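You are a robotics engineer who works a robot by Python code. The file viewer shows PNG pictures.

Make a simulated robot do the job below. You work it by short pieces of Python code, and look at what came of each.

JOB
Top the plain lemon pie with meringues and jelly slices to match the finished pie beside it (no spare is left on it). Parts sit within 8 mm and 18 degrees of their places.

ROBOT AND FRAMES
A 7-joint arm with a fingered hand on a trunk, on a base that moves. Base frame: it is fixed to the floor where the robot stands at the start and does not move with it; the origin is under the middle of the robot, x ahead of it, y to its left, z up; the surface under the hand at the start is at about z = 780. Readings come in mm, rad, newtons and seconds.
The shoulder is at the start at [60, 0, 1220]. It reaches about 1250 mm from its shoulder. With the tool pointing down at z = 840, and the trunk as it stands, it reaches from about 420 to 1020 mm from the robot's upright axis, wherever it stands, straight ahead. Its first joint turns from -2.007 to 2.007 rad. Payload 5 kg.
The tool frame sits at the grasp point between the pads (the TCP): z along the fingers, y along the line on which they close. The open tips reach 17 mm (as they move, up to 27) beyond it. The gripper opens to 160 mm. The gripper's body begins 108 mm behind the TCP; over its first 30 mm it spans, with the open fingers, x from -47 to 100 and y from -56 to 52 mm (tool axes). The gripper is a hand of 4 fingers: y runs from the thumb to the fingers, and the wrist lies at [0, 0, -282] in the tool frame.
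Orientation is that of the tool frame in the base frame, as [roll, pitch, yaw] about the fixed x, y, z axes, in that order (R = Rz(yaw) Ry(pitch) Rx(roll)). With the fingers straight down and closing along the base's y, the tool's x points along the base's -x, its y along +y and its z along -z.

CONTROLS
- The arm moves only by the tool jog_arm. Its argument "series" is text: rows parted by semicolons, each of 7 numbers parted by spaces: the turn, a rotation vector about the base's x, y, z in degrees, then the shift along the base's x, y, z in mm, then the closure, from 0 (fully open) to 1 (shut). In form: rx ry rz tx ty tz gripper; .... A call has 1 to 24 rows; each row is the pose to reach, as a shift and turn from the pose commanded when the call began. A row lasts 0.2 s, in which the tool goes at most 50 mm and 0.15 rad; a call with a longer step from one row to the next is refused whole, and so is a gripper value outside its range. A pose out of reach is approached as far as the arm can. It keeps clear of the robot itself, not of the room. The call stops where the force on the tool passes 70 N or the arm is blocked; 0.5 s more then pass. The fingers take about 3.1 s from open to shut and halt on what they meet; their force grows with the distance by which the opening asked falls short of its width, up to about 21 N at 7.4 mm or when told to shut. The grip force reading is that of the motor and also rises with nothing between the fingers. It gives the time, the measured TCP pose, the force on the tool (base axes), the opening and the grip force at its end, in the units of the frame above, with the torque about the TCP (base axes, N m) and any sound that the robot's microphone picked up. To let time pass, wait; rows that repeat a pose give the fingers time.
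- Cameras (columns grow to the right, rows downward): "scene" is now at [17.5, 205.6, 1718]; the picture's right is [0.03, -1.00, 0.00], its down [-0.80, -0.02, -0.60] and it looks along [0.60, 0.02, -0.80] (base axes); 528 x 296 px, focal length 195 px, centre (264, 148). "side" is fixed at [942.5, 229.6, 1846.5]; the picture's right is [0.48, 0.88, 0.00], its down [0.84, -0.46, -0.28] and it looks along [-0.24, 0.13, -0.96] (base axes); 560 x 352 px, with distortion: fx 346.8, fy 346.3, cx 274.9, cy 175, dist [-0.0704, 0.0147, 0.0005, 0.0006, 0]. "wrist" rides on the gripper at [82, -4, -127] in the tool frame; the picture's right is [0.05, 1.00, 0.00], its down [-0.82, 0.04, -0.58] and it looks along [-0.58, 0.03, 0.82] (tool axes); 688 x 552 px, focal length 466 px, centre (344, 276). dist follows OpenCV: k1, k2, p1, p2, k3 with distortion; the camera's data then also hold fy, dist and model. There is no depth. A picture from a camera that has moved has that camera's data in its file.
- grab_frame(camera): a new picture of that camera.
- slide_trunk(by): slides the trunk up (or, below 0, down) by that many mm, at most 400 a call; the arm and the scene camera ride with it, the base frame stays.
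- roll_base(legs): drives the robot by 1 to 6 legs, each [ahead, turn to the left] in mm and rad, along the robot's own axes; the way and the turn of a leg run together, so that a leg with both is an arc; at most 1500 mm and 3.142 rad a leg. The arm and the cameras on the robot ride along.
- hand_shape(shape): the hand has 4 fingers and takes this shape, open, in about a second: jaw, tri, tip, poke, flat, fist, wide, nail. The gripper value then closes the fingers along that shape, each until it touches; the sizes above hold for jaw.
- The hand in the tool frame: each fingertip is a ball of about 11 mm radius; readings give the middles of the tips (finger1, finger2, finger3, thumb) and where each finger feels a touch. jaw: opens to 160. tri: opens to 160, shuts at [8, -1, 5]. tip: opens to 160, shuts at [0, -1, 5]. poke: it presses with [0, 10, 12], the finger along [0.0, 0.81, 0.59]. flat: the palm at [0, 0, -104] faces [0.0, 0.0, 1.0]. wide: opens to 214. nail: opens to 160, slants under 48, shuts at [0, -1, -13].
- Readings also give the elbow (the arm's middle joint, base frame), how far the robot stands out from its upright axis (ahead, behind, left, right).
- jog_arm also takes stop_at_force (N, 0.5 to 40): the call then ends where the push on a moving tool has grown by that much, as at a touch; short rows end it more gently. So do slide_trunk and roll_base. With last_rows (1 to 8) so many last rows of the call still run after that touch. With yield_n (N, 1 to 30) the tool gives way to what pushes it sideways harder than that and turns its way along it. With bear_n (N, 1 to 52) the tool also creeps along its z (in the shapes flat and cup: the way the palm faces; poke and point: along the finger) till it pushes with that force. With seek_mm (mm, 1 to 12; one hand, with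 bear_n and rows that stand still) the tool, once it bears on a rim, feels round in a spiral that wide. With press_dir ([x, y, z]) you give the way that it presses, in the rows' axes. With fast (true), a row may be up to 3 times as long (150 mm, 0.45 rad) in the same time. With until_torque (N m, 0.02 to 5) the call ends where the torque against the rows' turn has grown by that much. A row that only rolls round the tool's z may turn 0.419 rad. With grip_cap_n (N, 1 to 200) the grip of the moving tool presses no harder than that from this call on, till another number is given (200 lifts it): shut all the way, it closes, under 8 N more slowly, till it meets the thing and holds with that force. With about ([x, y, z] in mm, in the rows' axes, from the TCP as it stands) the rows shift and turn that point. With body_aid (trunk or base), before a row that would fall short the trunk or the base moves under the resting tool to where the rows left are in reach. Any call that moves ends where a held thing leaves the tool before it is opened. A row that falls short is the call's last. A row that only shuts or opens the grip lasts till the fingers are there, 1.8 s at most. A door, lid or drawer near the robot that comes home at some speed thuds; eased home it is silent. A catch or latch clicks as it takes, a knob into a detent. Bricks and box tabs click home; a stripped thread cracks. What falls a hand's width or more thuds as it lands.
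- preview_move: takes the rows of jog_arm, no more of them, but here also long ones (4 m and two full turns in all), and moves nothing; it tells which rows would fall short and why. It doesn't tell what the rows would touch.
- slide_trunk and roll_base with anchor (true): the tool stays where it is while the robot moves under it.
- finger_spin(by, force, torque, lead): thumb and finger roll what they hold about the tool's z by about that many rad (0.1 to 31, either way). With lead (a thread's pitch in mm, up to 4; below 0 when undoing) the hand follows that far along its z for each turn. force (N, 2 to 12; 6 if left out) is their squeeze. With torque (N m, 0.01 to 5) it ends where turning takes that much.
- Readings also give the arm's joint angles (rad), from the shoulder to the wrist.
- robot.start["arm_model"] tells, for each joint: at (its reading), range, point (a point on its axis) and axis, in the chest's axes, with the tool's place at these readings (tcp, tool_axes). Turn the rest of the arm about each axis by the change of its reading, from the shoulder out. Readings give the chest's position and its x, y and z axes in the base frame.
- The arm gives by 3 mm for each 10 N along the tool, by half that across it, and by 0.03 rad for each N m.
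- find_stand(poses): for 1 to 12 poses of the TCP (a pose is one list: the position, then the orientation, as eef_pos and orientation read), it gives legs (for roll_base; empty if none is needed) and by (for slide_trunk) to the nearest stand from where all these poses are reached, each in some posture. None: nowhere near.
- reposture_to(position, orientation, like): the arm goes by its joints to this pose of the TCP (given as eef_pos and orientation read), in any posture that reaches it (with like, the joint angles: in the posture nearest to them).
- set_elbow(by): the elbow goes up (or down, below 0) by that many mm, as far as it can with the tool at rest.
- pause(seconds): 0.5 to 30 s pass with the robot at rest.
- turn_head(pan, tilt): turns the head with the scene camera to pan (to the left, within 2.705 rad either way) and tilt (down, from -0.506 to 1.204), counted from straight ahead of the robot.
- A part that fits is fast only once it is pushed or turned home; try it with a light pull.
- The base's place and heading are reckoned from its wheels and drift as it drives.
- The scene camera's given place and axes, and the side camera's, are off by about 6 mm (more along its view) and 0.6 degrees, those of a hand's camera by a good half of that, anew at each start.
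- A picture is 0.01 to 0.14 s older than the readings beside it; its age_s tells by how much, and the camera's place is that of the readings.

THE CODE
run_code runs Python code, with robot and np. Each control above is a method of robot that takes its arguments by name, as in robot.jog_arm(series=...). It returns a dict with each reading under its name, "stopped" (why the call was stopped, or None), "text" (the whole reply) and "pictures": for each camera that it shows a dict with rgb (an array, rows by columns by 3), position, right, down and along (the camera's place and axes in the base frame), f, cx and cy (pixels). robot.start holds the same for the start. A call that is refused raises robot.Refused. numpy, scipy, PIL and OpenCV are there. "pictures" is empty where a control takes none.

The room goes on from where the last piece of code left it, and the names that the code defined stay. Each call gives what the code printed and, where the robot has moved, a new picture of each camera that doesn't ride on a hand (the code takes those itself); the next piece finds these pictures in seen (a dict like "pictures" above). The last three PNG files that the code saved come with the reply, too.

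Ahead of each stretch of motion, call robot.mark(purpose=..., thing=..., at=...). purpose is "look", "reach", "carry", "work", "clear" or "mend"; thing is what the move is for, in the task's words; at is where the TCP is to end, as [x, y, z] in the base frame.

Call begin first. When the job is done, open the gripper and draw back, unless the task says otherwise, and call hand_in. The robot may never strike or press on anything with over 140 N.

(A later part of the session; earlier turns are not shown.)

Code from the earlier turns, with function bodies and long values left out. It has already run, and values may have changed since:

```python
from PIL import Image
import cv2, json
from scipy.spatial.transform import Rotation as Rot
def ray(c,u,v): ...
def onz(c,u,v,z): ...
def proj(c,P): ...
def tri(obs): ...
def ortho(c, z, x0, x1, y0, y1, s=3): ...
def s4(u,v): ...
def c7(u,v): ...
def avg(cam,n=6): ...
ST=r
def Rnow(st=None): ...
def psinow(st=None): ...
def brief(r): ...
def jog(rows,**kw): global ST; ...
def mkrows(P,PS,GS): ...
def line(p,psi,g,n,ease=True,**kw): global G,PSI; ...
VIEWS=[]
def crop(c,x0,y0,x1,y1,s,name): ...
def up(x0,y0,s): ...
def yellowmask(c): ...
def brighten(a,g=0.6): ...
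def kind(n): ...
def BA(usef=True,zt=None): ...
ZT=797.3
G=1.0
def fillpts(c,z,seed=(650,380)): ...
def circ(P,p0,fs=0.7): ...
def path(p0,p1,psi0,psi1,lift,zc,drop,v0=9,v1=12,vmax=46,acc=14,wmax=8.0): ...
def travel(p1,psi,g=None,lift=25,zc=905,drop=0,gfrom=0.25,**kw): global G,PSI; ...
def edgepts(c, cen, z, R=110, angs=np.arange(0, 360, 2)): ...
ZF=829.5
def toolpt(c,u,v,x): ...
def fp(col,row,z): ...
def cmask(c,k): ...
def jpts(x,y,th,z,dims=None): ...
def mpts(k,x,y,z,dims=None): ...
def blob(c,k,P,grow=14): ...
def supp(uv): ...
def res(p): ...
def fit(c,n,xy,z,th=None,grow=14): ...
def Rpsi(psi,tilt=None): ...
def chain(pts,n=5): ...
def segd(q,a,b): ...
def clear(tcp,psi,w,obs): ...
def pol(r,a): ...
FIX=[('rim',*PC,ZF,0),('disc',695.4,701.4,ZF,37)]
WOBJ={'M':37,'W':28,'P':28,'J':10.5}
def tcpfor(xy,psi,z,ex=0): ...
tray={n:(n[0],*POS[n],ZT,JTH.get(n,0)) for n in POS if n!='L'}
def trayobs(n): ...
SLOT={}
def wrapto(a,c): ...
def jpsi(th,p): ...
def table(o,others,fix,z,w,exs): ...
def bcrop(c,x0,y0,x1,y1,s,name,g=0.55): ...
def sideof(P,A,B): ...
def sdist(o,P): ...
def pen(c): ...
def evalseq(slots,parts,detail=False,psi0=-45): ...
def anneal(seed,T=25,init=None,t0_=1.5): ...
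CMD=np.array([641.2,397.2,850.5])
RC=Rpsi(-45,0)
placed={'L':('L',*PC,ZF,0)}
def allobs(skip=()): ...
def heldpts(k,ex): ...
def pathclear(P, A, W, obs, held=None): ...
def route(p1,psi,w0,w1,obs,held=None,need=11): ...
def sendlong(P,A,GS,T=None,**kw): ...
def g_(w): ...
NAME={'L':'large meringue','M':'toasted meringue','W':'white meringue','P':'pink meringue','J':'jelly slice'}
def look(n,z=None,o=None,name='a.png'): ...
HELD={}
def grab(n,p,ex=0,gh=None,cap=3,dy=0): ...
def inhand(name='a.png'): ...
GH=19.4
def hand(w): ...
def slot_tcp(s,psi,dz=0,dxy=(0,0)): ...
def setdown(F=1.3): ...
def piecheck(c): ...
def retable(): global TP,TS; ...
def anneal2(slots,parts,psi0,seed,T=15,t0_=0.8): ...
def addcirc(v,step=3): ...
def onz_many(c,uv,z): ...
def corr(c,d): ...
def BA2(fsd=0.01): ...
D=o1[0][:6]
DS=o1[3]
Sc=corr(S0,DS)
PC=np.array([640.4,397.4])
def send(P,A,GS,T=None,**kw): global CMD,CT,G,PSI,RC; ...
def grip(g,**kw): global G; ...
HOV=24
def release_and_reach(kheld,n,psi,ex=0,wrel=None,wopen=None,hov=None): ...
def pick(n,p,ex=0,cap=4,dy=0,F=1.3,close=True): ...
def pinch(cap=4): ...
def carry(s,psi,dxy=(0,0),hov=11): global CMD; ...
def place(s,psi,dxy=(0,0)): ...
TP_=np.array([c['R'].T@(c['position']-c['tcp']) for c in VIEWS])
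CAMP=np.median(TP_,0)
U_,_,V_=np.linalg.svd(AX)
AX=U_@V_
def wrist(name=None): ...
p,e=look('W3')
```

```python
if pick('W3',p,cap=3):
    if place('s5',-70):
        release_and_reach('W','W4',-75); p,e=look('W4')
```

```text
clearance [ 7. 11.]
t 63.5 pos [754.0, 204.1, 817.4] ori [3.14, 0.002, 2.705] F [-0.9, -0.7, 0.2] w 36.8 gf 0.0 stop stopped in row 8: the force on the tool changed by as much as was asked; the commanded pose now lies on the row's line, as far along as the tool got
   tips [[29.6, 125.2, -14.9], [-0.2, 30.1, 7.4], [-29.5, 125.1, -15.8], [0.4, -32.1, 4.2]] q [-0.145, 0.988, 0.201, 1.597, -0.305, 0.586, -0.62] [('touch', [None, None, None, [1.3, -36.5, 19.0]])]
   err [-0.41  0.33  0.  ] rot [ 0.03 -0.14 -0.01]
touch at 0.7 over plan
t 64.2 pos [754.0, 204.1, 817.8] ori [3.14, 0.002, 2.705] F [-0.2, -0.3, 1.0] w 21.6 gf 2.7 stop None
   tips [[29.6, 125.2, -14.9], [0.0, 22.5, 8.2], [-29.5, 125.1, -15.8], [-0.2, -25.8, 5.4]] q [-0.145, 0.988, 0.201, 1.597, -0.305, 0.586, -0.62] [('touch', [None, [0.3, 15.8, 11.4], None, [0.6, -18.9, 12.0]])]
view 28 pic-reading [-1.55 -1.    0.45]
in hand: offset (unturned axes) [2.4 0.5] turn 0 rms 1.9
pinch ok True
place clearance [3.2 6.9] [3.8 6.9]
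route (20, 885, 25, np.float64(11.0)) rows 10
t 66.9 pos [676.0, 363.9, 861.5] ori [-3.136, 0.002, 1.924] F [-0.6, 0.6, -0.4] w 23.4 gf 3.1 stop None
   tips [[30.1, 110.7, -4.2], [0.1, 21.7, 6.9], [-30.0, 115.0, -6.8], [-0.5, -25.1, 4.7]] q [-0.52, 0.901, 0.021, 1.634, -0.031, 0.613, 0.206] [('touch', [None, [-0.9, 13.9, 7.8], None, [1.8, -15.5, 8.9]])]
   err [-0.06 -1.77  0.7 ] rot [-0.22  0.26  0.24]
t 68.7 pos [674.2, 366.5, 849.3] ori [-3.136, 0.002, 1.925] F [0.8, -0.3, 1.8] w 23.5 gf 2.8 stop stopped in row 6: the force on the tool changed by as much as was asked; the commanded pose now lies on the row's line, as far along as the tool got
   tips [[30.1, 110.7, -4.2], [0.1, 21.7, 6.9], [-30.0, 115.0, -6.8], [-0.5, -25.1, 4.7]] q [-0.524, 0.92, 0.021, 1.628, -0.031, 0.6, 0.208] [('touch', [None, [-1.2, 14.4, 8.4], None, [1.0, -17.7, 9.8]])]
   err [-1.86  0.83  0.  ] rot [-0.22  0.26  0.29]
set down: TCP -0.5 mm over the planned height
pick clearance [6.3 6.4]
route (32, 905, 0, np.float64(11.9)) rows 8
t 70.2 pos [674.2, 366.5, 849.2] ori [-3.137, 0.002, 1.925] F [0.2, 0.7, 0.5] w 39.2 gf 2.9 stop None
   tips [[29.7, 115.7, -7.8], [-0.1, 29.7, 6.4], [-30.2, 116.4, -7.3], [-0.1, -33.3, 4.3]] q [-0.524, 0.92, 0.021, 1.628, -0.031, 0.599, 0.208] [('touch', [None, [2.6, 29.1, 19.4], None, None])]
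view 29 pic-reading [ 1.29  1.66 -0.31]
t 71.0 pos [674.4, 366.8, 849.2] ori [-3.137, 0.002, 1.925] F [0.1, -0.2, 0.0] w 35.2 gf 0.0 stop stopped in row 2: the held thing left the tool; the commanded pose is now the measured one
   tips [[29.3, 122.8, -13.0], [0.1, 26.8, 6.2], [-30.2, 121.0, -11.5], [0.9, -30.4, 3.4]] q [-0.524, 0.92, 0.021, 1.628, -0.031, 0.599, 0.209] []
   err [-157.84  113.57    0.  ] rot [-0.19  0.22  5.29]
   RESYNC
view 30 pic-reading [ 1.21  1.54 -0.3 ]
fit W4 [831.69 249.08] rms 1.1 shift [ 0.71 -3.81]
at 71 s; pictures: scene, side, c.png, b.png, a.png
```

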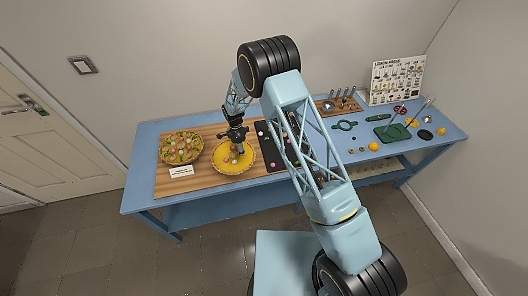

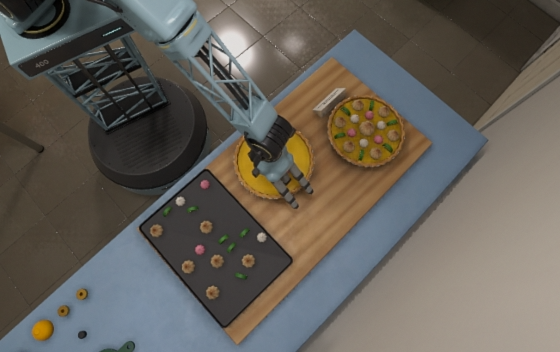

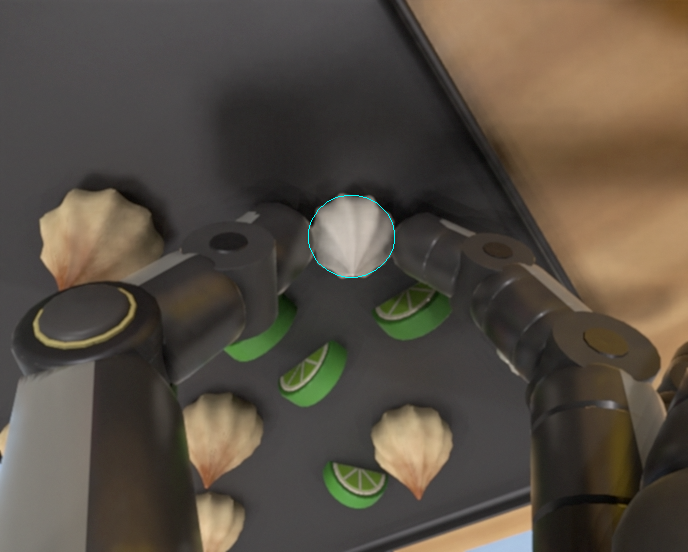

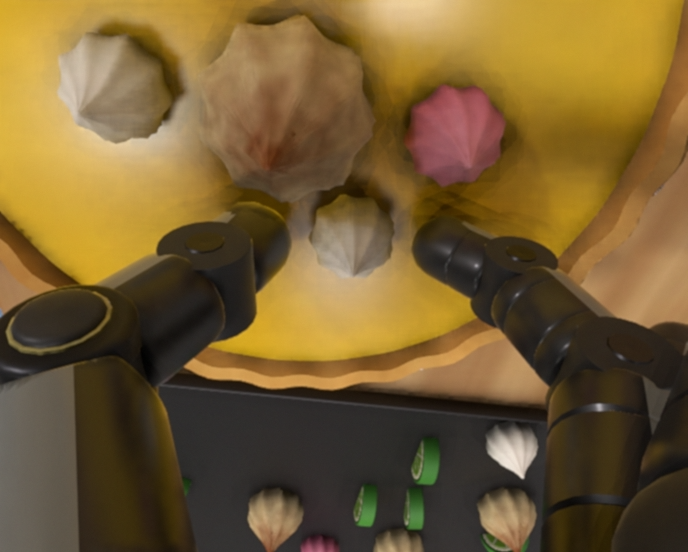

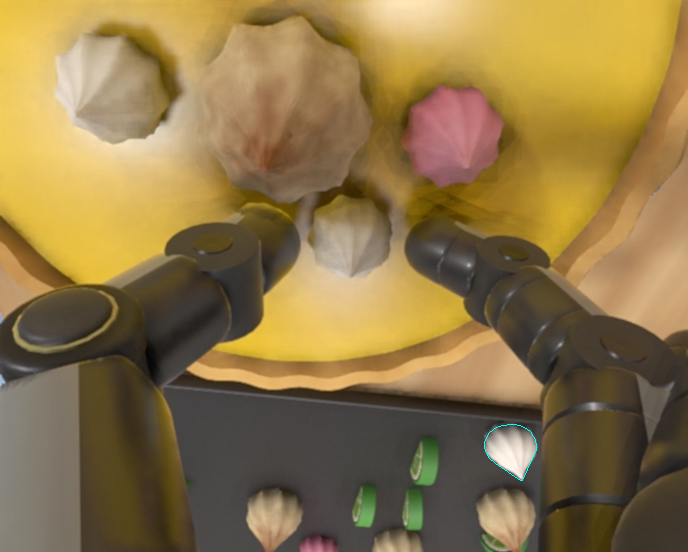

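```python
def reach(n,psi,ex=0,wopen=None,hov=None,wrel=None):
    hov=hov or HOV; wrel=wrel or 160*(1-G); wopen=wopen or WOBJ[n[0]]+11
    if abs(wopen-wrel)<3.2: wopen=wrel
    o=tray[n]
    if n[0]=='J': psi=wrapto(o[4],psi)
    p1=tcpfor(o[1:3],psi,ZT+GH+hov,ex)
    print('pick clearance',np.round(clear(p1-[0,0,hov],psi,wopen,allobs((n,))),1))
    P,A,W=route(p1,psi,wrel,wopen,allobs())
    robot.mark(purpose='reach',thing=NAME[n[0]],at=list(map(float,p1-[0,0,hov])))
    return sendlong(P,A,g_(W))
def release(wrel=None):
    global CMD,G
    k=HELD['n'][0];wrel=wrel or WOBJ[k]+7
    robot.mark(purpose='clear',thing=NAME[k],at=list(map(float,CMD+[0,0,30])))
    G=float(g_(wrel)); r=jog([[0,0,0,0,0,0.6,1],[0,0,0,0,0,0.6,G]]); CMD=CMD+[0,0,0.6]
    if r['grasp_force']>1 or r['width']<wrel-3: r=jog([[0,0,0,0,0,0,G]])
    wrist('b.png')
    return r['width']>wrel-3.5
def nextp(n,psi,ex=0,wrel=None,**kw):
    global p,e
    if not release(wrel): print('NOT OPEN'); return False
    r=reach(n,psi,ex,**kw)
    if r['stopped']: wrist('a.png'); return False
    p,e=look(n); return True
G=float(g_(35))
c=corr(VIEWS[30],D);print(piecheck(c))
for s in ('s0','s3','s5'): print(s,fit(c,SLOT[s][0],SLOT[s][1:3],ZF)[:2],np.array(SLOT[s][1:3]))
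placed['s5']=('W',675.5,363.5,ZF,0)
r=reach('W4',-75); p,e=look('W4')
```

```text
(array([639.28, 396.76, 111.23]), 51)
s0 (array([686.93, 408.18]), 5.662757547457068) [687.93 411.21]
s3 (array([591.57, 381.02]), 22.12566245722427) [592.87 383.59]
s5 (array([677.89, 362.62]), 15.822474892729652) [676.13 363.14]
pick clearance [6.3 6.4]
route (32, 905, 0, np.float64(11.1)) rows 8
t 73.1 pos [831.3, 251.1, 839.9] ori [-3.141, 0.005, 1.835] F [-1.6, -0.4, 0.2] w 38.9 gf 0.1 stop None
   tips [[29.9, 123.4, -13.9], [0.2, 29.9, 6.2], [-29.3, 123.9, -14.7], [-0.1, -31.8, 3.5]] q [-0.307, 1.07, 0.014, 1.297, -0.023, 0.777, 0.066] []
   err [-0.94 -2.13 -0.8 ] rot [-0.29 -0.04  0.14]
view 31 pic-reading [ 0.48 -0.79 -0.27]
fit W4 [829.89 251.08] rms 2.0 shift [-1.09 -1.82]
at 73 s; pictures: scene, side, a.png
```

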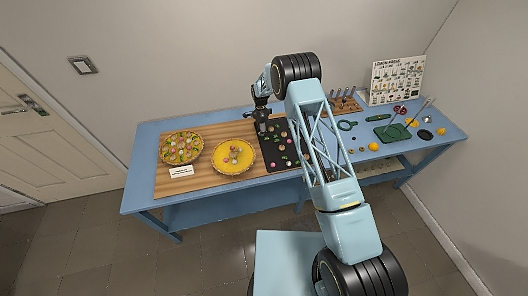

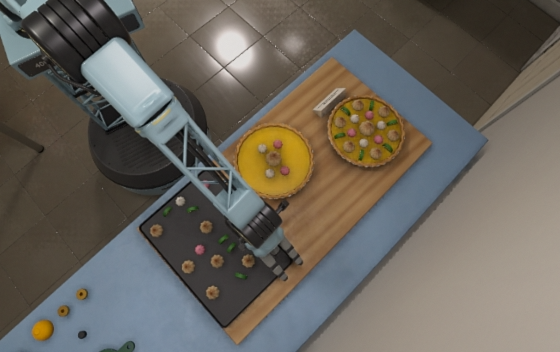

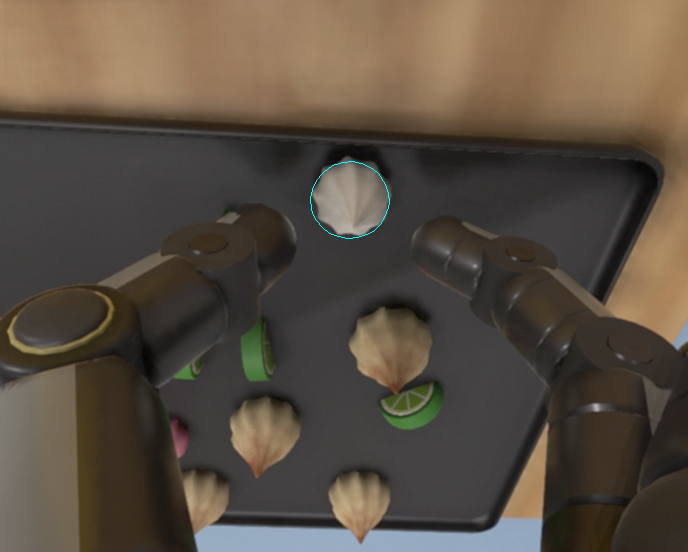

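```python
p=p+[-0.25,1.0]
_inhand=inhand
def inhand(name='a.png'):
    _inhand(name)
    if HELD['n'][0]!='J':
        tc=ST.get('touch') or [None]*4
        if tc[1] is not None and tc[3] is not None:
            tp=np.array(ST['fingertips']); y=(tp[1,1]-10.3+tp[3,1]+12.5)/2
            x=(tc[1][0]+tc[3][0])/2*1.3
            ko=np.array([-x,y+1.3]); print('   by touch',ko)
            HELD['off']=(ko+np.clip(HELD.get('off',ko),ko-2,ko+2))/2
if pick('W4',p,cap=3):
    if place('s1',-105):
        nextp('P3',-100)
```

```text
clearance [6.2 6.5]
t 75.2 pos [831.7, 254.5, 815.5] ori [3.14, 0.001, 1.835] F [0.0, -0.4, 0.8] w 39.8 gf 0.1 stop stopped in row 8: the force on the tool changed by as much as was asked; the commanded pose now lies on the row's line, as far along as the tool got
   tips [[29.9, 123.4, -13.9], [0.2, 29.9, 6.2], [-29.3, 123.9, -14.7], [-0.1, -31.8, 3.5]] q [-0.311, 1.107, 0.014, 1.281, -0.023, 0.756, 0.07] [('touch', [None, [5.0, 28.8, 18.4], None, [5.5, -35.9, 18.5]])]
   err [-0.02  0.66  0.  ] rot [-0.03 -0.1   0.14]
touch at -1.2 over plan
t 75.9 pos [830.9, 255.0, 816.1] ori [-3.141, 0.001, 1.835] F [0.4, -0.5, 0.9] w 28.9 gf 0.0 stop None
   tips [[29.9, 123.4, -13.9], [0.1, 24.7, 6.0], [-29.3, 123.9, -14.7], [0.2, -26.5, 4.4]] q [-0.311, 1.107, 0.014, 1.281, -0.023, 0.756, 0.068] [('touch', [None, None, None, [4.5, -27.2, 17.3]])]
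t 76.8 pos [830.9, 255.0, 816.4] ori [-3.141, 0.001, 1.835] F [-0.3, -0.3, 0.7] w 25.1 gf 2.8 stop None
   tips [[29.7, 112.3, -5.5], [0.4, 22.4, 6.1], [-29.2, 115.1, -7.3], [-0.6, -24.8, 4.2]] q [-0.311, 1.107, 0.014, 1.279, -0.023, 0.756, 0.068] [('touch', [None, [-0.4, 13.7, 7.9], None, [0.8, -18.0, 10.2]])]
view 32 pic-reading [ 1.69 -1.82 -0.37]
in hand: offset (unturned axes) [0.63 0.07] turn 0 rms 3.3
   by touch [-0.26  1.2 ]
pinch ok True
place clearance [5.2 2.9] [2.9 2.9]
route (20, 885, 40, np.float64(13.3)) rows 10
t 79.6 pos [653.2, 446.7, 860.1] ori [-3.139, 0.002, 1.309] F [-0.2, 0.3, 1.0] w 24.9 gf 3.2 stop None
   tips [[29.8, 114.9, -6.9], [0.4, 22.4, 6.1], [-29.2, 110.7, -3.8], [-0.6, -24.8, 4.2]] q [-0.721, 0.942, -0.112, 1.546, 0.15, 0.665, 0.796] [('touch', [None, [0.2, 14.0, 7.9], None, [0.3, -15.0, 7.9]])]
   err [0.3  1.22 0.95] rot [-0.07  0.17  0.  ]
t 81.2 pos [654.9, 445.3, 848.4] ori [3.137, -0.001, 1.309] F [-0.7, -0.8, 0.8] w 24.9 gf 2.7 stop stopped in row 6: the force on the tool changed by as much as was asked; the commanded pose now lies on the row's line, as far along as the tool got
   tips [[29.8, 114.9, -6.9], [0.4, 22.4, 6.1], [-29.2, 110.7, -3.8], [-0.6, -24.8, 4.2]] q [-0.721, 0.956, -0.113, 1.548, 0.15, 0.644, 0.796] [('touch', [None, [-0.4, 13.6, 7.6], None, [-0.5, -18.0, 9.5]])]
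   err [ 2.   -0.18  0.  ] rot [-0.01 -0.27  0.  ]
set down: TCP 0.2499999999998863 mm over the planned height
t 82.8 pos [653.2, 445.2, 849.9] ori [3.135, 0.001, 1.309] F [-0.5, 0.5, 0.2] w 34.0 gf 0.0 stop None
   tips [[29.8, 121.4, -11.5], [0.2, 28.2, 6.7], [-29.9, 124.0, -14.8], [-0.6, -29.9, 3.4]] q [-0.721, 0.953, -0.113, 1.552, 0.15, 0.642, 0.796] []
view 33 pic-reading [ 1.07  0.26 -0.  ]
pick clearance [10.6  6. ]
route (32, 945, 0, np.float64(15.6)) rows 13
t 85.9 pos [777.9, 75.0, 842.5] ori [-3.138, -0.005, 1.389] F [0.4, -0.1, 0.8] w 37.3 gf 0.0 stop None
   tips [[29.5, 124.1, -14.7], [0.0, 30.2, 8.1], [-29.7, 124.0, -14.6], [0.1, -31.2, 4.7]] q [-0.141, 0.937, -0.058, 1.611, 0.091, 0.599, 0.213] []
   err [0.02 0.63 1.8 ] rot [ 0.32  0.15 -0.42]
view 34 pic-reading [ 0.91 -0.54 -0.02]
fit P3 [775.32  74.6 ] rms 1.0 shift [-1.28  0.  ]
at 86 s; pictures: scene, side, c.png, b.png, a.png
```

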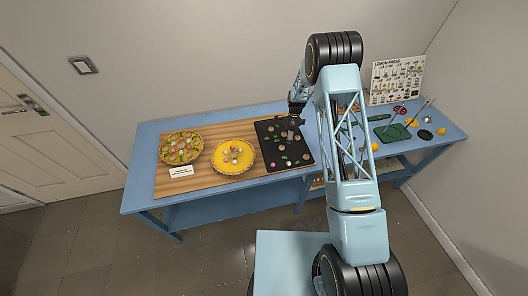

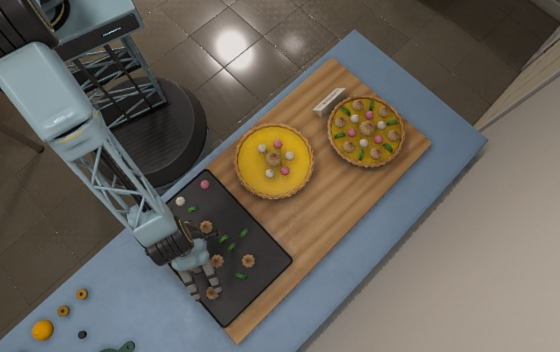

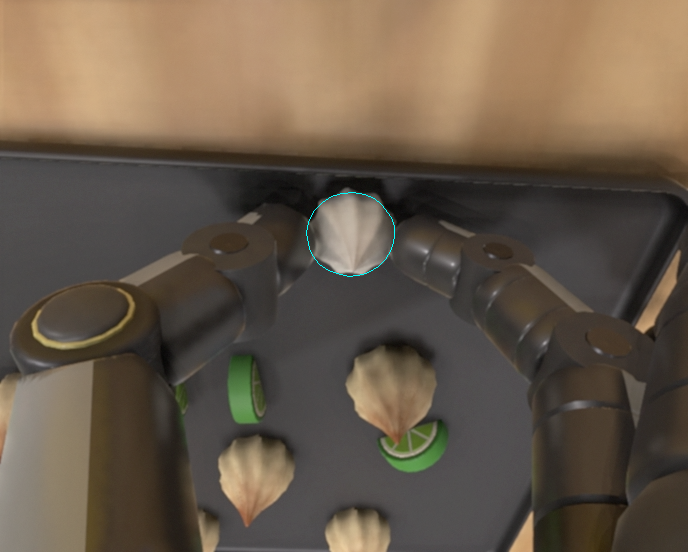

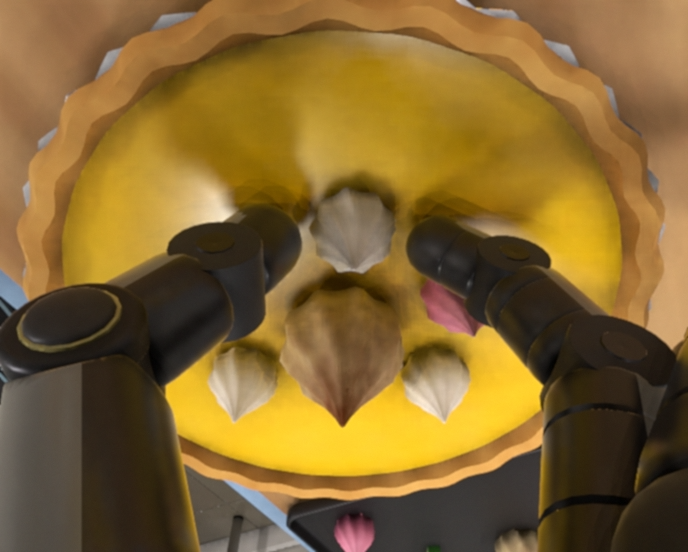

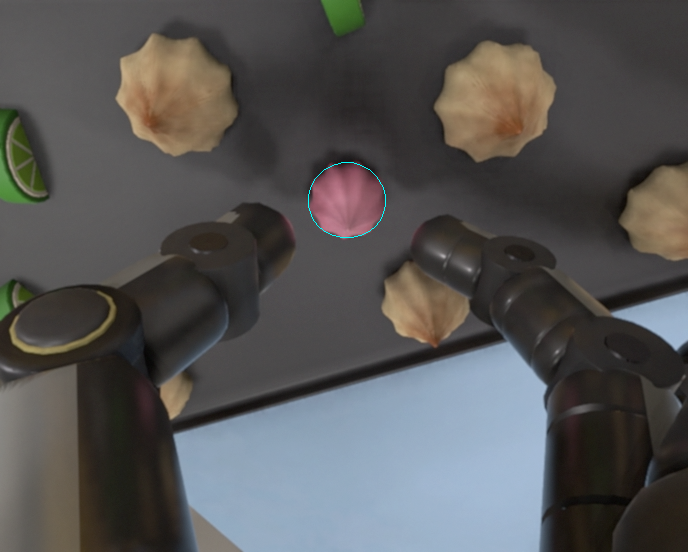

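```python
if pick('P3',p,cap=3):
    if place('s4',-105):
        nextp('J3',-70,ex=0,wopen=21)
```

```text
clearance [11.9  5.5]
t 88.0 pos [777.4, 72.3, 817.0] ori [-3.14, -0.004, 1.398] F [0.2, 0.8, 0.6] w 38.1 gf 0.1 stop stopped in row 8: the force on the tool changed by as much as was asked; the commanded pose now lies on the row's line, as far along as the tool got
   tips [[29.5, 124.1, -14.7], [-0.1, 30.4, 5.8], [-29.7, 124.0, -14.6], [0.1, -31.2, 4.7]] q [-0.136, 0.976, -0.052, 1.602, 0.091, 0.567, 0.204] [('touch', [None, [-3.7, 28.7, 19.1], None, None])]
   err [ 0.87 -1.28  0.  ] rot [0.24 0.05 0.1 ]
touch at 0.3 over plan
t 88.7 pos [777.2, 72.2, 817.1] ori [-3.139, -0.004, 1.398] F [0.4, 0.6, 2.0] w 25.1 gf 0.7 stop None
   tips [[29.5, 124.1, -14.7], [0.0, 22.5, 6.7], [-29.7, 124.0, -14.6], [0.2, -26.0, 3.2]] q [-0.136, 0.976, -0.052, 1.602, 0.091, 0.569, 0.204] [('touch', [None, [-0.1, 17.2, 11.6], None, [-2.3, -21.0, 12.7]])]
t 89.6 pos [774.8, 72.1, 817.4] ori [-3.139, -0.006, 1.398] F [-0.1, 1.2, 0.2] w 23.8 gf 3.4 stop None
   tips [[29.6, 115.5, -5.2], [-0.1, 22.1, 6.0], [-29.4, 111.2, -5.2], [-0.4, -25.0, 3.8]] q [-0.134, 0.974, -0.052, 1.604, 0.091, 0.567, 0.202] [('touch', [None, [1.4, 13.9, 8.3], None, [0.8, -17.8, 10.2]])]
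view 35 pic-reading [ 1.71 -0.53  1.54]
in hand: offset (unturned axes) [-0.7  0.3] turn 0 rms 2.3
   by touch [-1.43  0.95]
pinch ok True
place clearance [4.4 3.9] [1.7 3.9]
route (20, 885, 0, np.float64(11.7)) rows 10
t 92.3 pos [629.3, 347.6, 859.4] ori [3.137, -0.002, 1.308] F [-0.1, 0.0, 0.1] w 23.7 gf 3.3 stop None
   tips [[29.4, 110.4, -3.7], [-0.1, 22.1, 6.0], [-29.7, 111.3, -3.6], [-0.4, -25.0, 3.8]] q [-0.634, 0.843, -0.11, 1.785, 0.164, 0.518, 0.679] [('touch', [None, [2.5, 14.0, 8.2], None, [1.7, -15.0, 9.0]])]
   err [ 0.33 -0.52 -1.  ] rot [ 0.04 -0.28 -0.06]
t 94.0 pos [629.5, 349.2, 849.1] ori [3.139, -0.003, 1.308] F [0.1, -1.0, 0.9] w 23.4 gf 2.5 stop stopped in row 6: the force on the tool changed by as much as was asked; the commanded pose now lies on the row's line, as far along as the tool got
   tips [[29.4, 110.4, -3.7], [-0.1, 22.1, 6.0], [-29.7, 111.3, -3.6], [-0.4, -25.0, 3.8]] q [-0.628, 0.862, -0.105, 1.778, 0.168, 0.506, 0.675] [('touch', [None, [1.8, 13.6, 7.6], None, [0.6, -18.4, 11.0]])]
   err [0.53 1.08 0.  ] rot [ 0.13 -0.19 -0.06]
set down: TCP -0.3000000000000682 mm over the planned height
t 95.8 pos [629.5, 349.0, 849.5] ori [3.137, -0.003, 1.308] F [0.6, 0.4, 0.5] w 32.9 gf 0.0 stop None
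   tips [[30.0, 124.9, -15.1], [-0.1, 28.5, 6.9], [-30.1, 124.9, -14.9], [0.3, -29.9, 5.5]] q [-0.63, 0.859, -0.106, 1.782, 0.168, 0.504, 0.677] []
view 36 pic-reading [-0.07 -0.88  0.41]
pick clearance [27.3  7.7]
route (20, 925, 0, np.float64(12.1)) rows 9
t 98.1 pos [793.0, 212.8, 838.4] ori [3.141, 0.006, 1.923] F [0.2, 0.4, 0.5] w 21.1 gf 0.0 stop None
   tips [[30.0, 124.9, -15.1], [-0.2, 21.5, 6.6], [-30.0, 123.2, -13.0], [0.3, -22.7, 4.2]] q [-0.262, 0.998, 0.037, 1.471, -0.058, 0.674, -0.028] []
   err [-1.82 -0.13 -2.3 ] rot [-0.31 -0.15  0.18]
view 37 pic-reading [ 0.28 -1.58  0.93]
fit J3 [792.72 213.08 -74.22] rms 0.7 shift [-0.89  0.6 ]
at 98 s; pictures: scene, side, c.png, b.png, a.png
```

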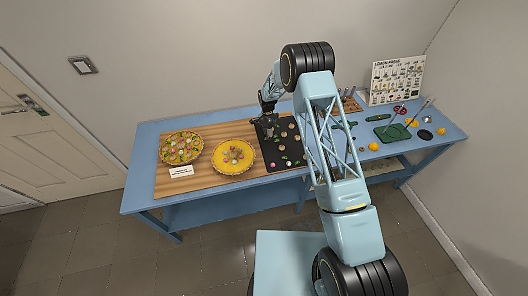

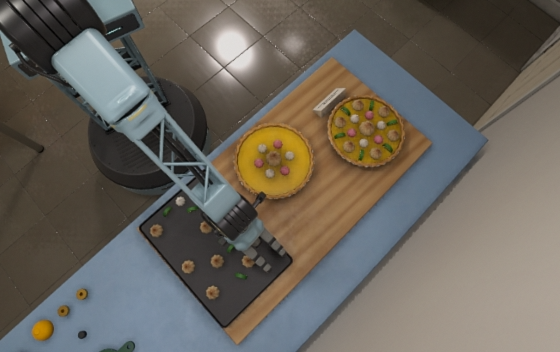

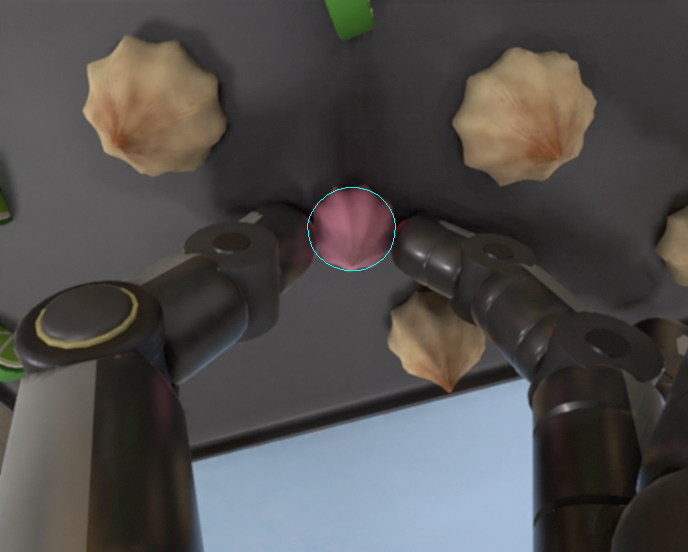

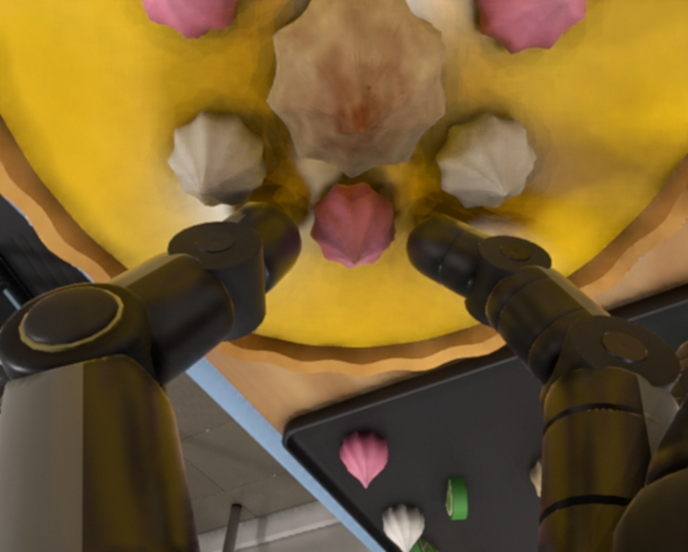

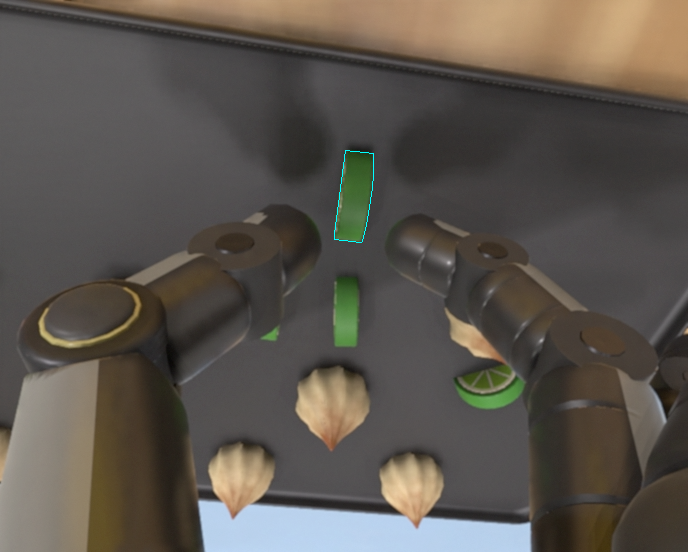

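```python
def sidecheck(name='a.png'):
    s=avg('side',4);s['R']=np.eye(3);s=corr(s,DS)
    FC=np.array([695.4,701.4]);ims=[]
    for cen_,lab in ((PCS,0),(FC,1)):
        o=ortho(s,ZF+9,cen_[0]-135,cen_[0]+135,cen_[1]-135,cen_[1]+135,2.5).copy()
        for k,v in list(SLOT.items())+[('L',('L',*PC,ZF,0))]:
            d=np.array(v[1:3])-PC;cv2.circle(o,(int(round((135-d[1])*2.5)),int(round((135-d[0])*2.5))),20,(0,255,255),1)
        ims.append(o)
    Image.fromarray(brighten(np.hstack(ims),0.8)).save(name);return s
PCS=PC.copy()
s=sidecheck()
print('pie now',circ(fillpts(s,ZF,(650,320)),[640,400,110]),'start',circ(fillpts(Sc,ZF,(650,320)),[640,400,110]))
for ps in (-70,-72,-74.2):
    for ex in (0,-4): print(ps,ex,np.round(clear(tcpfor(p[:2],ps,ZT+GH,ex),ps,21,allobs(('J3',))),1))
```

```text
pie now [641.05 397.48 107.69] start [641.25 397.24 108.33]
-70 0 [28.   7.4]
-70 -4 [29.5  6.5]
-72 0 [28.7  9. ]
-72 -4 [30.3  7.3]
-74.2 0 [29.6 11.3]
-74.2 -4 [30.7  9. ]
at 98 s; pictures: a.png
```

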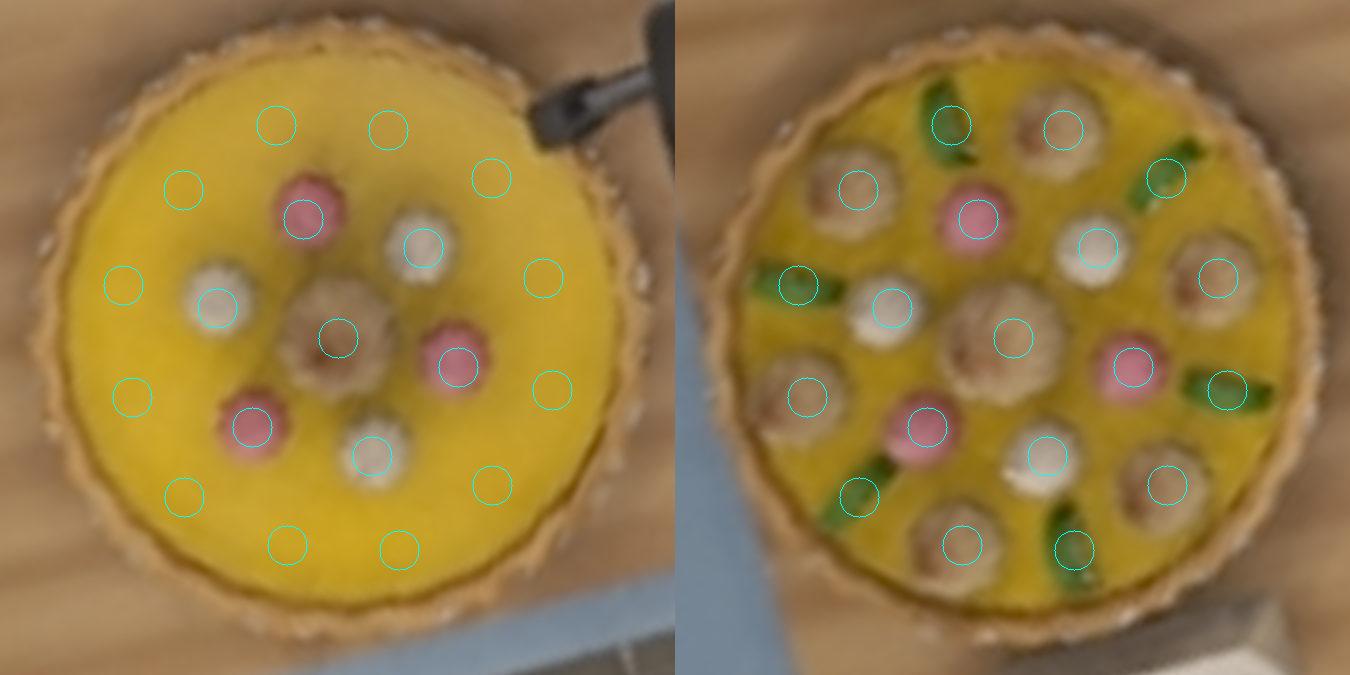

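```python
ok=pick('J3',p,ex=-4,cap=3)
bcrop(VIEWS[-1],250,140,460,320,4,'b.png',0.7)
```

```text
clearance [31.2  9.3]
t 100.2 pos [794.7, 217.6, 816.8] ori [-3.141, 0.001, 1.844] F [0.2, 0.5, 0.4] w 21.1 gf 0.1 stop stopped in row 8: the force on the tool changed by as much as was asked; the commanded pose now lies on the row's line, as far along as the tool got
   tips [[30.0, 124.9, -15.1], [-0.2, 21.5, 6.6], [-30.3, 125.2, -15.2], [0.3, -22.7, 4.2]] q [-0.274, 1.035, 0.021, 1.454, -0.031, 0.654, 0.037] [('touch', [None, [1.2, 18.8, 19.8], None, [1.1, -25.7, 18.8]])]
   err [0.28 0.5  0.  ] rot [-0.06  0.02 -0.13]
touch at 0.1 over plan
t 100.9 pos [794.6, 217.6, 816.9] ori [-3.141, -0.001, 1.844] F [0.0, 0.1, 1.7] w 9.0 gf 0.0 stop None
   tips [[30.0, 124.9, -15.1], [0.0, 14.4, 7.0], [-30.3, 125.2, -15.2], [-0.3, -18.0, 4.0]] q [-0.274, 1.033, 0.021, 1.454, -0.031, 0.654, 0.037] [('touch', [None, [-0.2, 9.1, 14.0], None, [1.1, -14.8, 13.1]])]
t 101.8 pos [794.6, 217.6, 816.8] ori [-3.141, -0.001, 1.844] F [0.3, -0.1, -0.3] w 7.9 gf 2.9 stop None
   tips [[30.0, 113.8, -5.4], [0.2, 13.5, 5.8], [-30.5, 114.3, -6.3], [-0.2, -16.6, 4.5]] q [-0.274, 1.035, 0.021, 1.454, -0.031, 0.654, 0.037] [('touch', [None, [0.0, 4.2, 5.7], None, [0.6, -8.8, 6.9]])]
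view 38 pic-reading [-0.36 -0.6  -0.08]
in hand: offset (unturned axes) [-0.45 -0.28] turn 1.3169402294935253 rms 1.6
pinch ok True
at 102 s; pictures: scene, side, c.png, b.png
```

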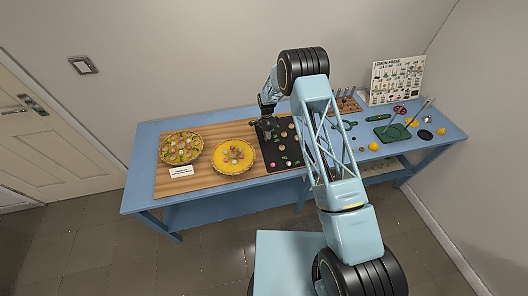

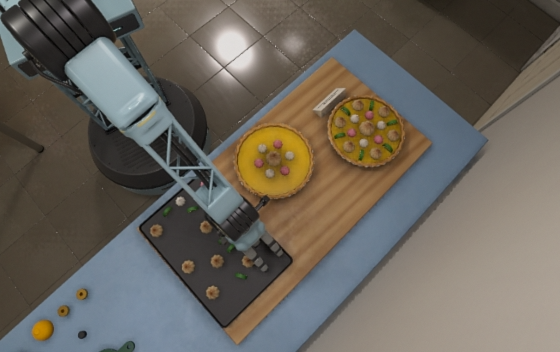

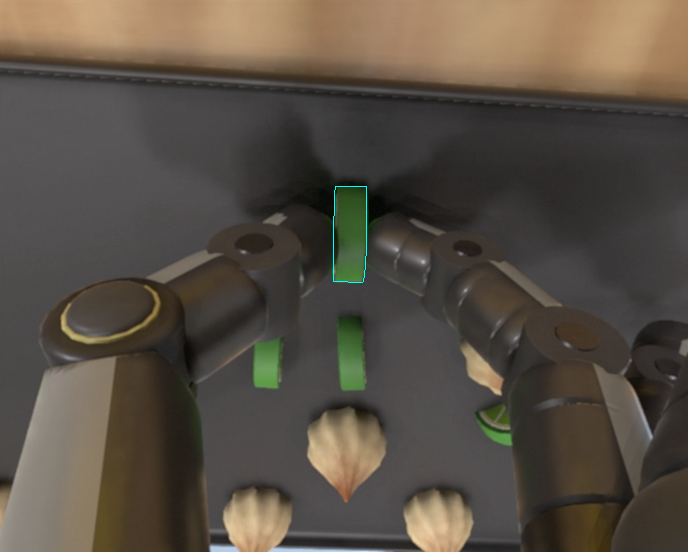

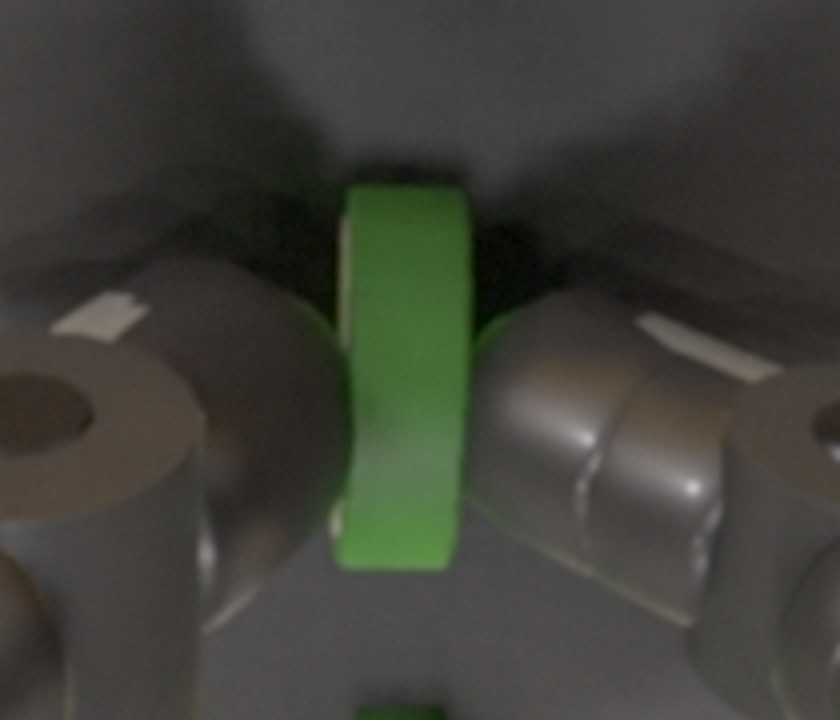

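```python
WOBJ['J']=11
r=carry('j1',-105)
inhand('c.png')
if not r['stopped'] and r['grasp_force']>1 and HELD['rms']<3:
    setdown(); inhand('a.png')
```

```text
place clearance [6.4 3.7] [5.4 3.7]
route (20, 905, 25, np.float64(11.2)) rows 11
t 104.6 pos [663.2, 486.7, 862.7] ori [3.139, -0.001, 1.313] F [0.6, 0.0, 0.2] w 7.8 gf 3.3 stop None
   tips [[30.2, 109.9, -4.5], [0.2, 13.5, 5.8], [-30.1, 112.8, -5.0], [-0.2, -16.6, 4.5]] q [-0.752, 0.981, -0.117, 1.445, 0.147, 0.719, 0.834] [('touch', [None, [-0.4, 4.2, 5.9], None, [-0.3, -5.9, 4.2]])]
   err [-0.76  0.34  2.7 ] rot [ 0.02 -0.16  0.35]
view 39 pic-reading [ 0.56 -1.45  0.39]
in hand: offset (unturned axes) [0.76 0.66] turn 0.927597010919456 rms 3.3
at 105 s; pictures: scene, side, c.png
```

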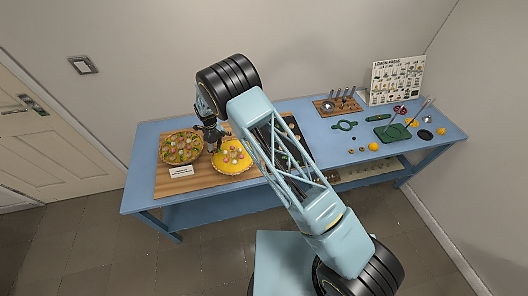

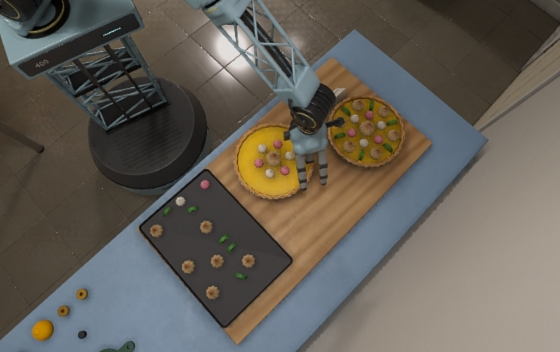

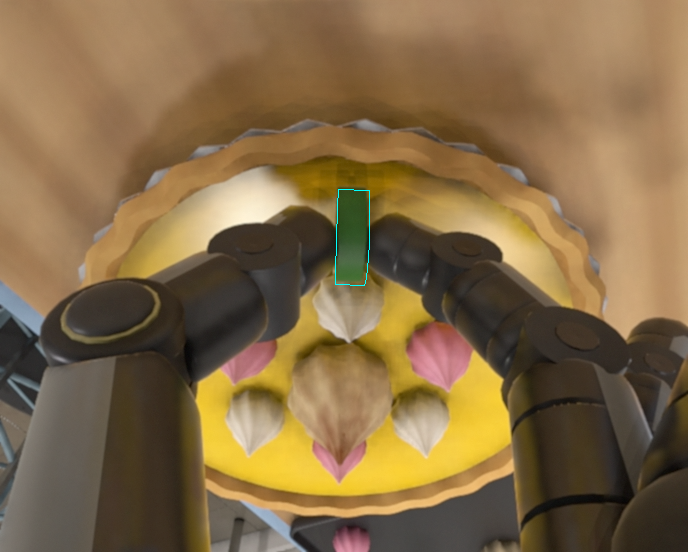

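```python
HELD['off']=np.array([0,0.])
r=setdown(); wrist('c.png')
if r['stopped'] and abs(r['eef_pos'][2]-ZF-HELD['gh'])<2.5:
    nextp('M5',-140,wrel=17)
```

```text
t 106.4 pos [665.3, 486.8, 848.5] ori [3.14, -0.004, 1.304] F [0.1, 0.1, 1.7] w 7.9 gf 2.9 stop stopped in row 6: the force on the tool changed by as much as was asked; the commanded pose now lies on the row's line, as far along as the tool got
   tips [[30.2, 109.9, -4.5], [0.2, 13.5, 5.8], [-30.1, 112.8, -5.0], [-0.2, -16.6, 4.5]] q [-0.75, 1.004, -0.115, 1.436, 0.152, 0.707, 0.84] [('touch', [None, [0.1, 4.5, 5.2], None, [-1.0, -9.9, 7.8]])]
   err [ 1.49 -0.07  0.  ] rot [ 0.2  -0.15 -0.17]
set down: TCP -0.5 mm over the planned height
view 40 pic-reading [ 0.78 -0.62  0.87]
t 107.9 pos [664.0, 486.1, 849.3] ori [3.14, -0.004, 1.304] F [-0.1, -1.1, -0.1] w 16.7 gf 0.1 stop None
   tips [[30.4, 122.7, -12.4], [0.1, 18.8, 7.3], [-30.2, 122.8, -12.4], [-0.6, -20.5, 4.1]] q [-0.752, 1.002, -0.115, 1.44, 0.152, 0.705, 0.841] []
view 41 pic-reading [0.18 0.59 0.91]
pick clearance [34.4  5.5]
route (32, 925, 0, np.float64(15.4)) rows 12
t 110.8 pos [723.8, 121.3, 842.7] ori [-3.139, 0.004, 0.699] F [0.7, -0.5, -0.7] w 45.3 gf 0.0 stop None
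   tips [[29.7, 124.7, -15.7], [0.1, 33.8, 6.6], [-30.1, 124.5, -15.1], [-0.1, -35.9, 5.2]] q [-0.328, 0.892, -0.199, 1.749, 0.309, 0.536, 0.805] []
   err [-0.89  1.49  2.  ] rot [-0.03  0.27  0.05]
view 42 pic-reading [ 1.14 -1.6   0.33]
fit M5 [722.31 120.73] rms 0.9 shift [-1.54 -0.08]
at 111 s; pictures: scene, side, c.png, b.png, a.png
```

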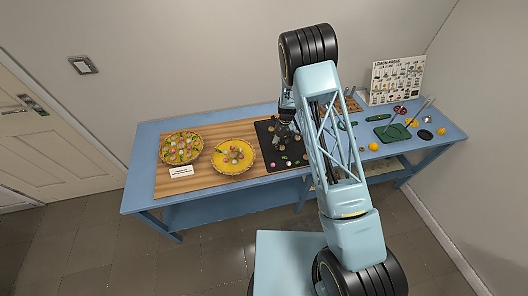

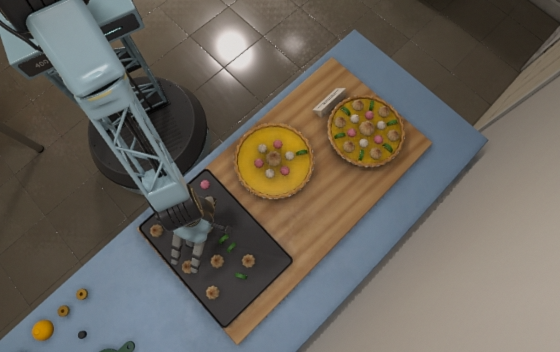

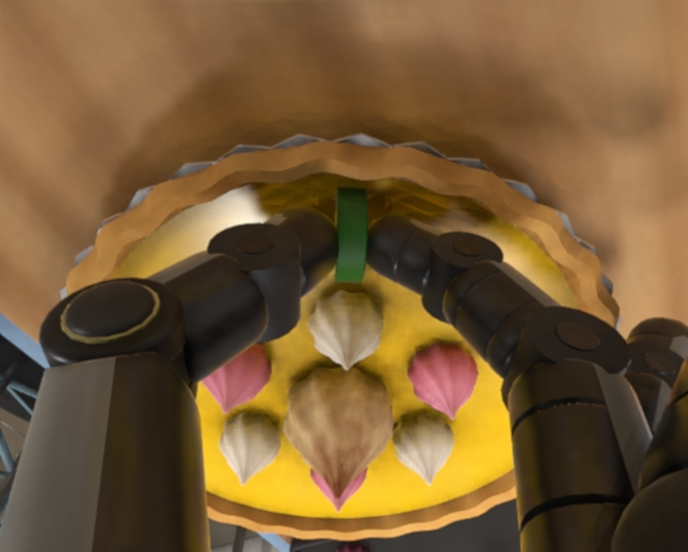

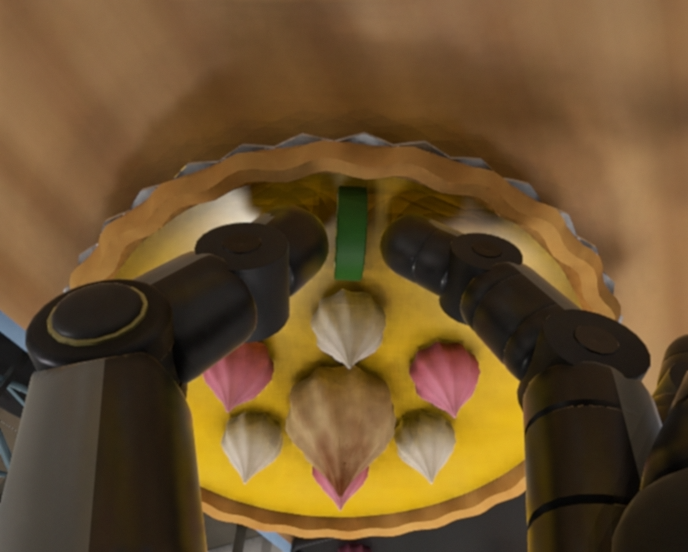

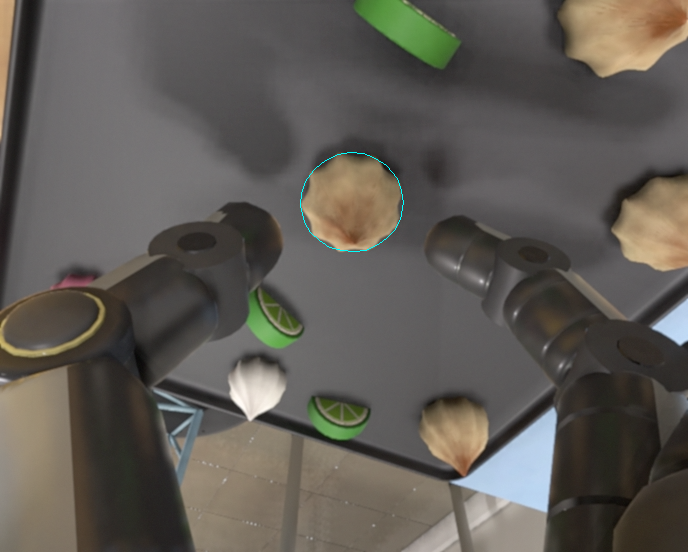

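```python
ok=pick('M5',p,cap=3)
placed['s0']=('P',690.0,409.6,ZF,0)
placed['j1']=('J',*(np.array(SLOT['j1'][1:3])+[0.7,0]),ZF,SLOT['j1'][4]-0.5)
def scan(s,psis,ex=0,offs=((0,0),),wh=None,wr=None,k=None):
    o=SLOT[s];k=o[0];rad=(np.array(o[1:3])-PC);rad/=np.linalg.norm(rad);tan=np.array([-rad[1],rad[0]])
    obs=list(placed.values())+FIX
    for dr,dt in offs:
        xy=np.array(o[1:3])+dr*rad+dt*tan
        print((dr,dt),dr*rad+dt*tan,' '.join('%g:%.1f/%.1f/%.1f'%(ps,clear(tcpfor(xy,ps,ZF+GH,ex),ps,wh or WOBJ[k]-3.5,obs)[0],*clear(tcpfor(xy,ps,ZF+GH,ex),ps,wr or WOBJ[k]+6,obs)) for ps in psis))
scan('m0',range(-160,-140,3),offs=((0,0),(-1.5,0),(-1.5,1)))
```

```text
clearance [32.7  6.6]
t 112.8 pos [724.1, 118.7, 817.7] ori [-3.141, 0.004, 0.699] F [0.0, 0.3, 1.5] w 46.9 gf 0.1 stop stopped in row 8: the force on the tool changed by as much as was asked; the commanded pose now lies on the row's line, as far along as the tool got
   tips [[29.7, 124.7, -15.7], [0.5, 35.2, 5.7], [-30.1, 124.5, -15.1], [0.2, -35.9, 3.8]] q [-0.314, 0.932, -0.187, 1.742, 0.316, 0.501, 0.794] [('touch', [None, [2.6, 34.1, 19.3], None, [6.0, -40.6, 19.1]])]
   err [0.47 0.34 0.  ] rot [-0.12  0.2   0.05]
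touch at 1.0 over plan
t 113.5 pos [724.0, 118.8, 818.0] ori [-3.139, 0.004, 0.699] F [-0.3, -0.6, 0.8] w 32.7 gf 2.1 stop None
   tips [[29.7, 124.7, -15.7], [0.4, 27.3, 7.3], [-30.1, 124.5, -15.1], [-0.1, -28.8, 4.8]] q [-0.312, 0.93, -0.185, 1.742, 0.316, 0.503, 0.792] [('touch', [None, [2.6, 20.3, 8.6], None, [2.9, -24.9, 11.7]])]
view 43 pic-reading [-1.19 -2.84 -0.47]
in hand: offset (unturned axes) [-1.54  1.77] turn 0 rms 1.2
   by touch [-3.58  1.65]
pinch ok True
(0, 0) [0. 0.] -160:-0.2/-2.8/4.8 -157:0.8/-1.8/6.7 -154:1.8/-0.7/9.1 -151:2.9/0.5/8.7 -148:2.8/-0.1/6.0 -145:1.7/-1.4/4.2 -142:0.7/-2.7/3.4
(-1.5, 0) [-1.04 -1.08] -160:1.0/-1.6/4.5 -157:2.0/-0.6/6.2 -154:3.1/0.5/8.5 -151:3.2/0.4/8.9 -148:2.0/-1.0/6.3 -145:0.9/-2.3/4.3 -142:-0.1/-3.5/3.4
(-1.5, 1) [-1.76 -0.39] -160:0.8/-1.9/4.2 -157:1.8/-0.8/5.8 -154:2.8/0.3/8.0 -151:2.4/-0.3/9.6 -148:1.2/-1.7/6.8 -145:0.1/-3.0/4.7 -142:-0.9/-4.3/3.6
at 114 s; pictures: scene, side, c.png
```

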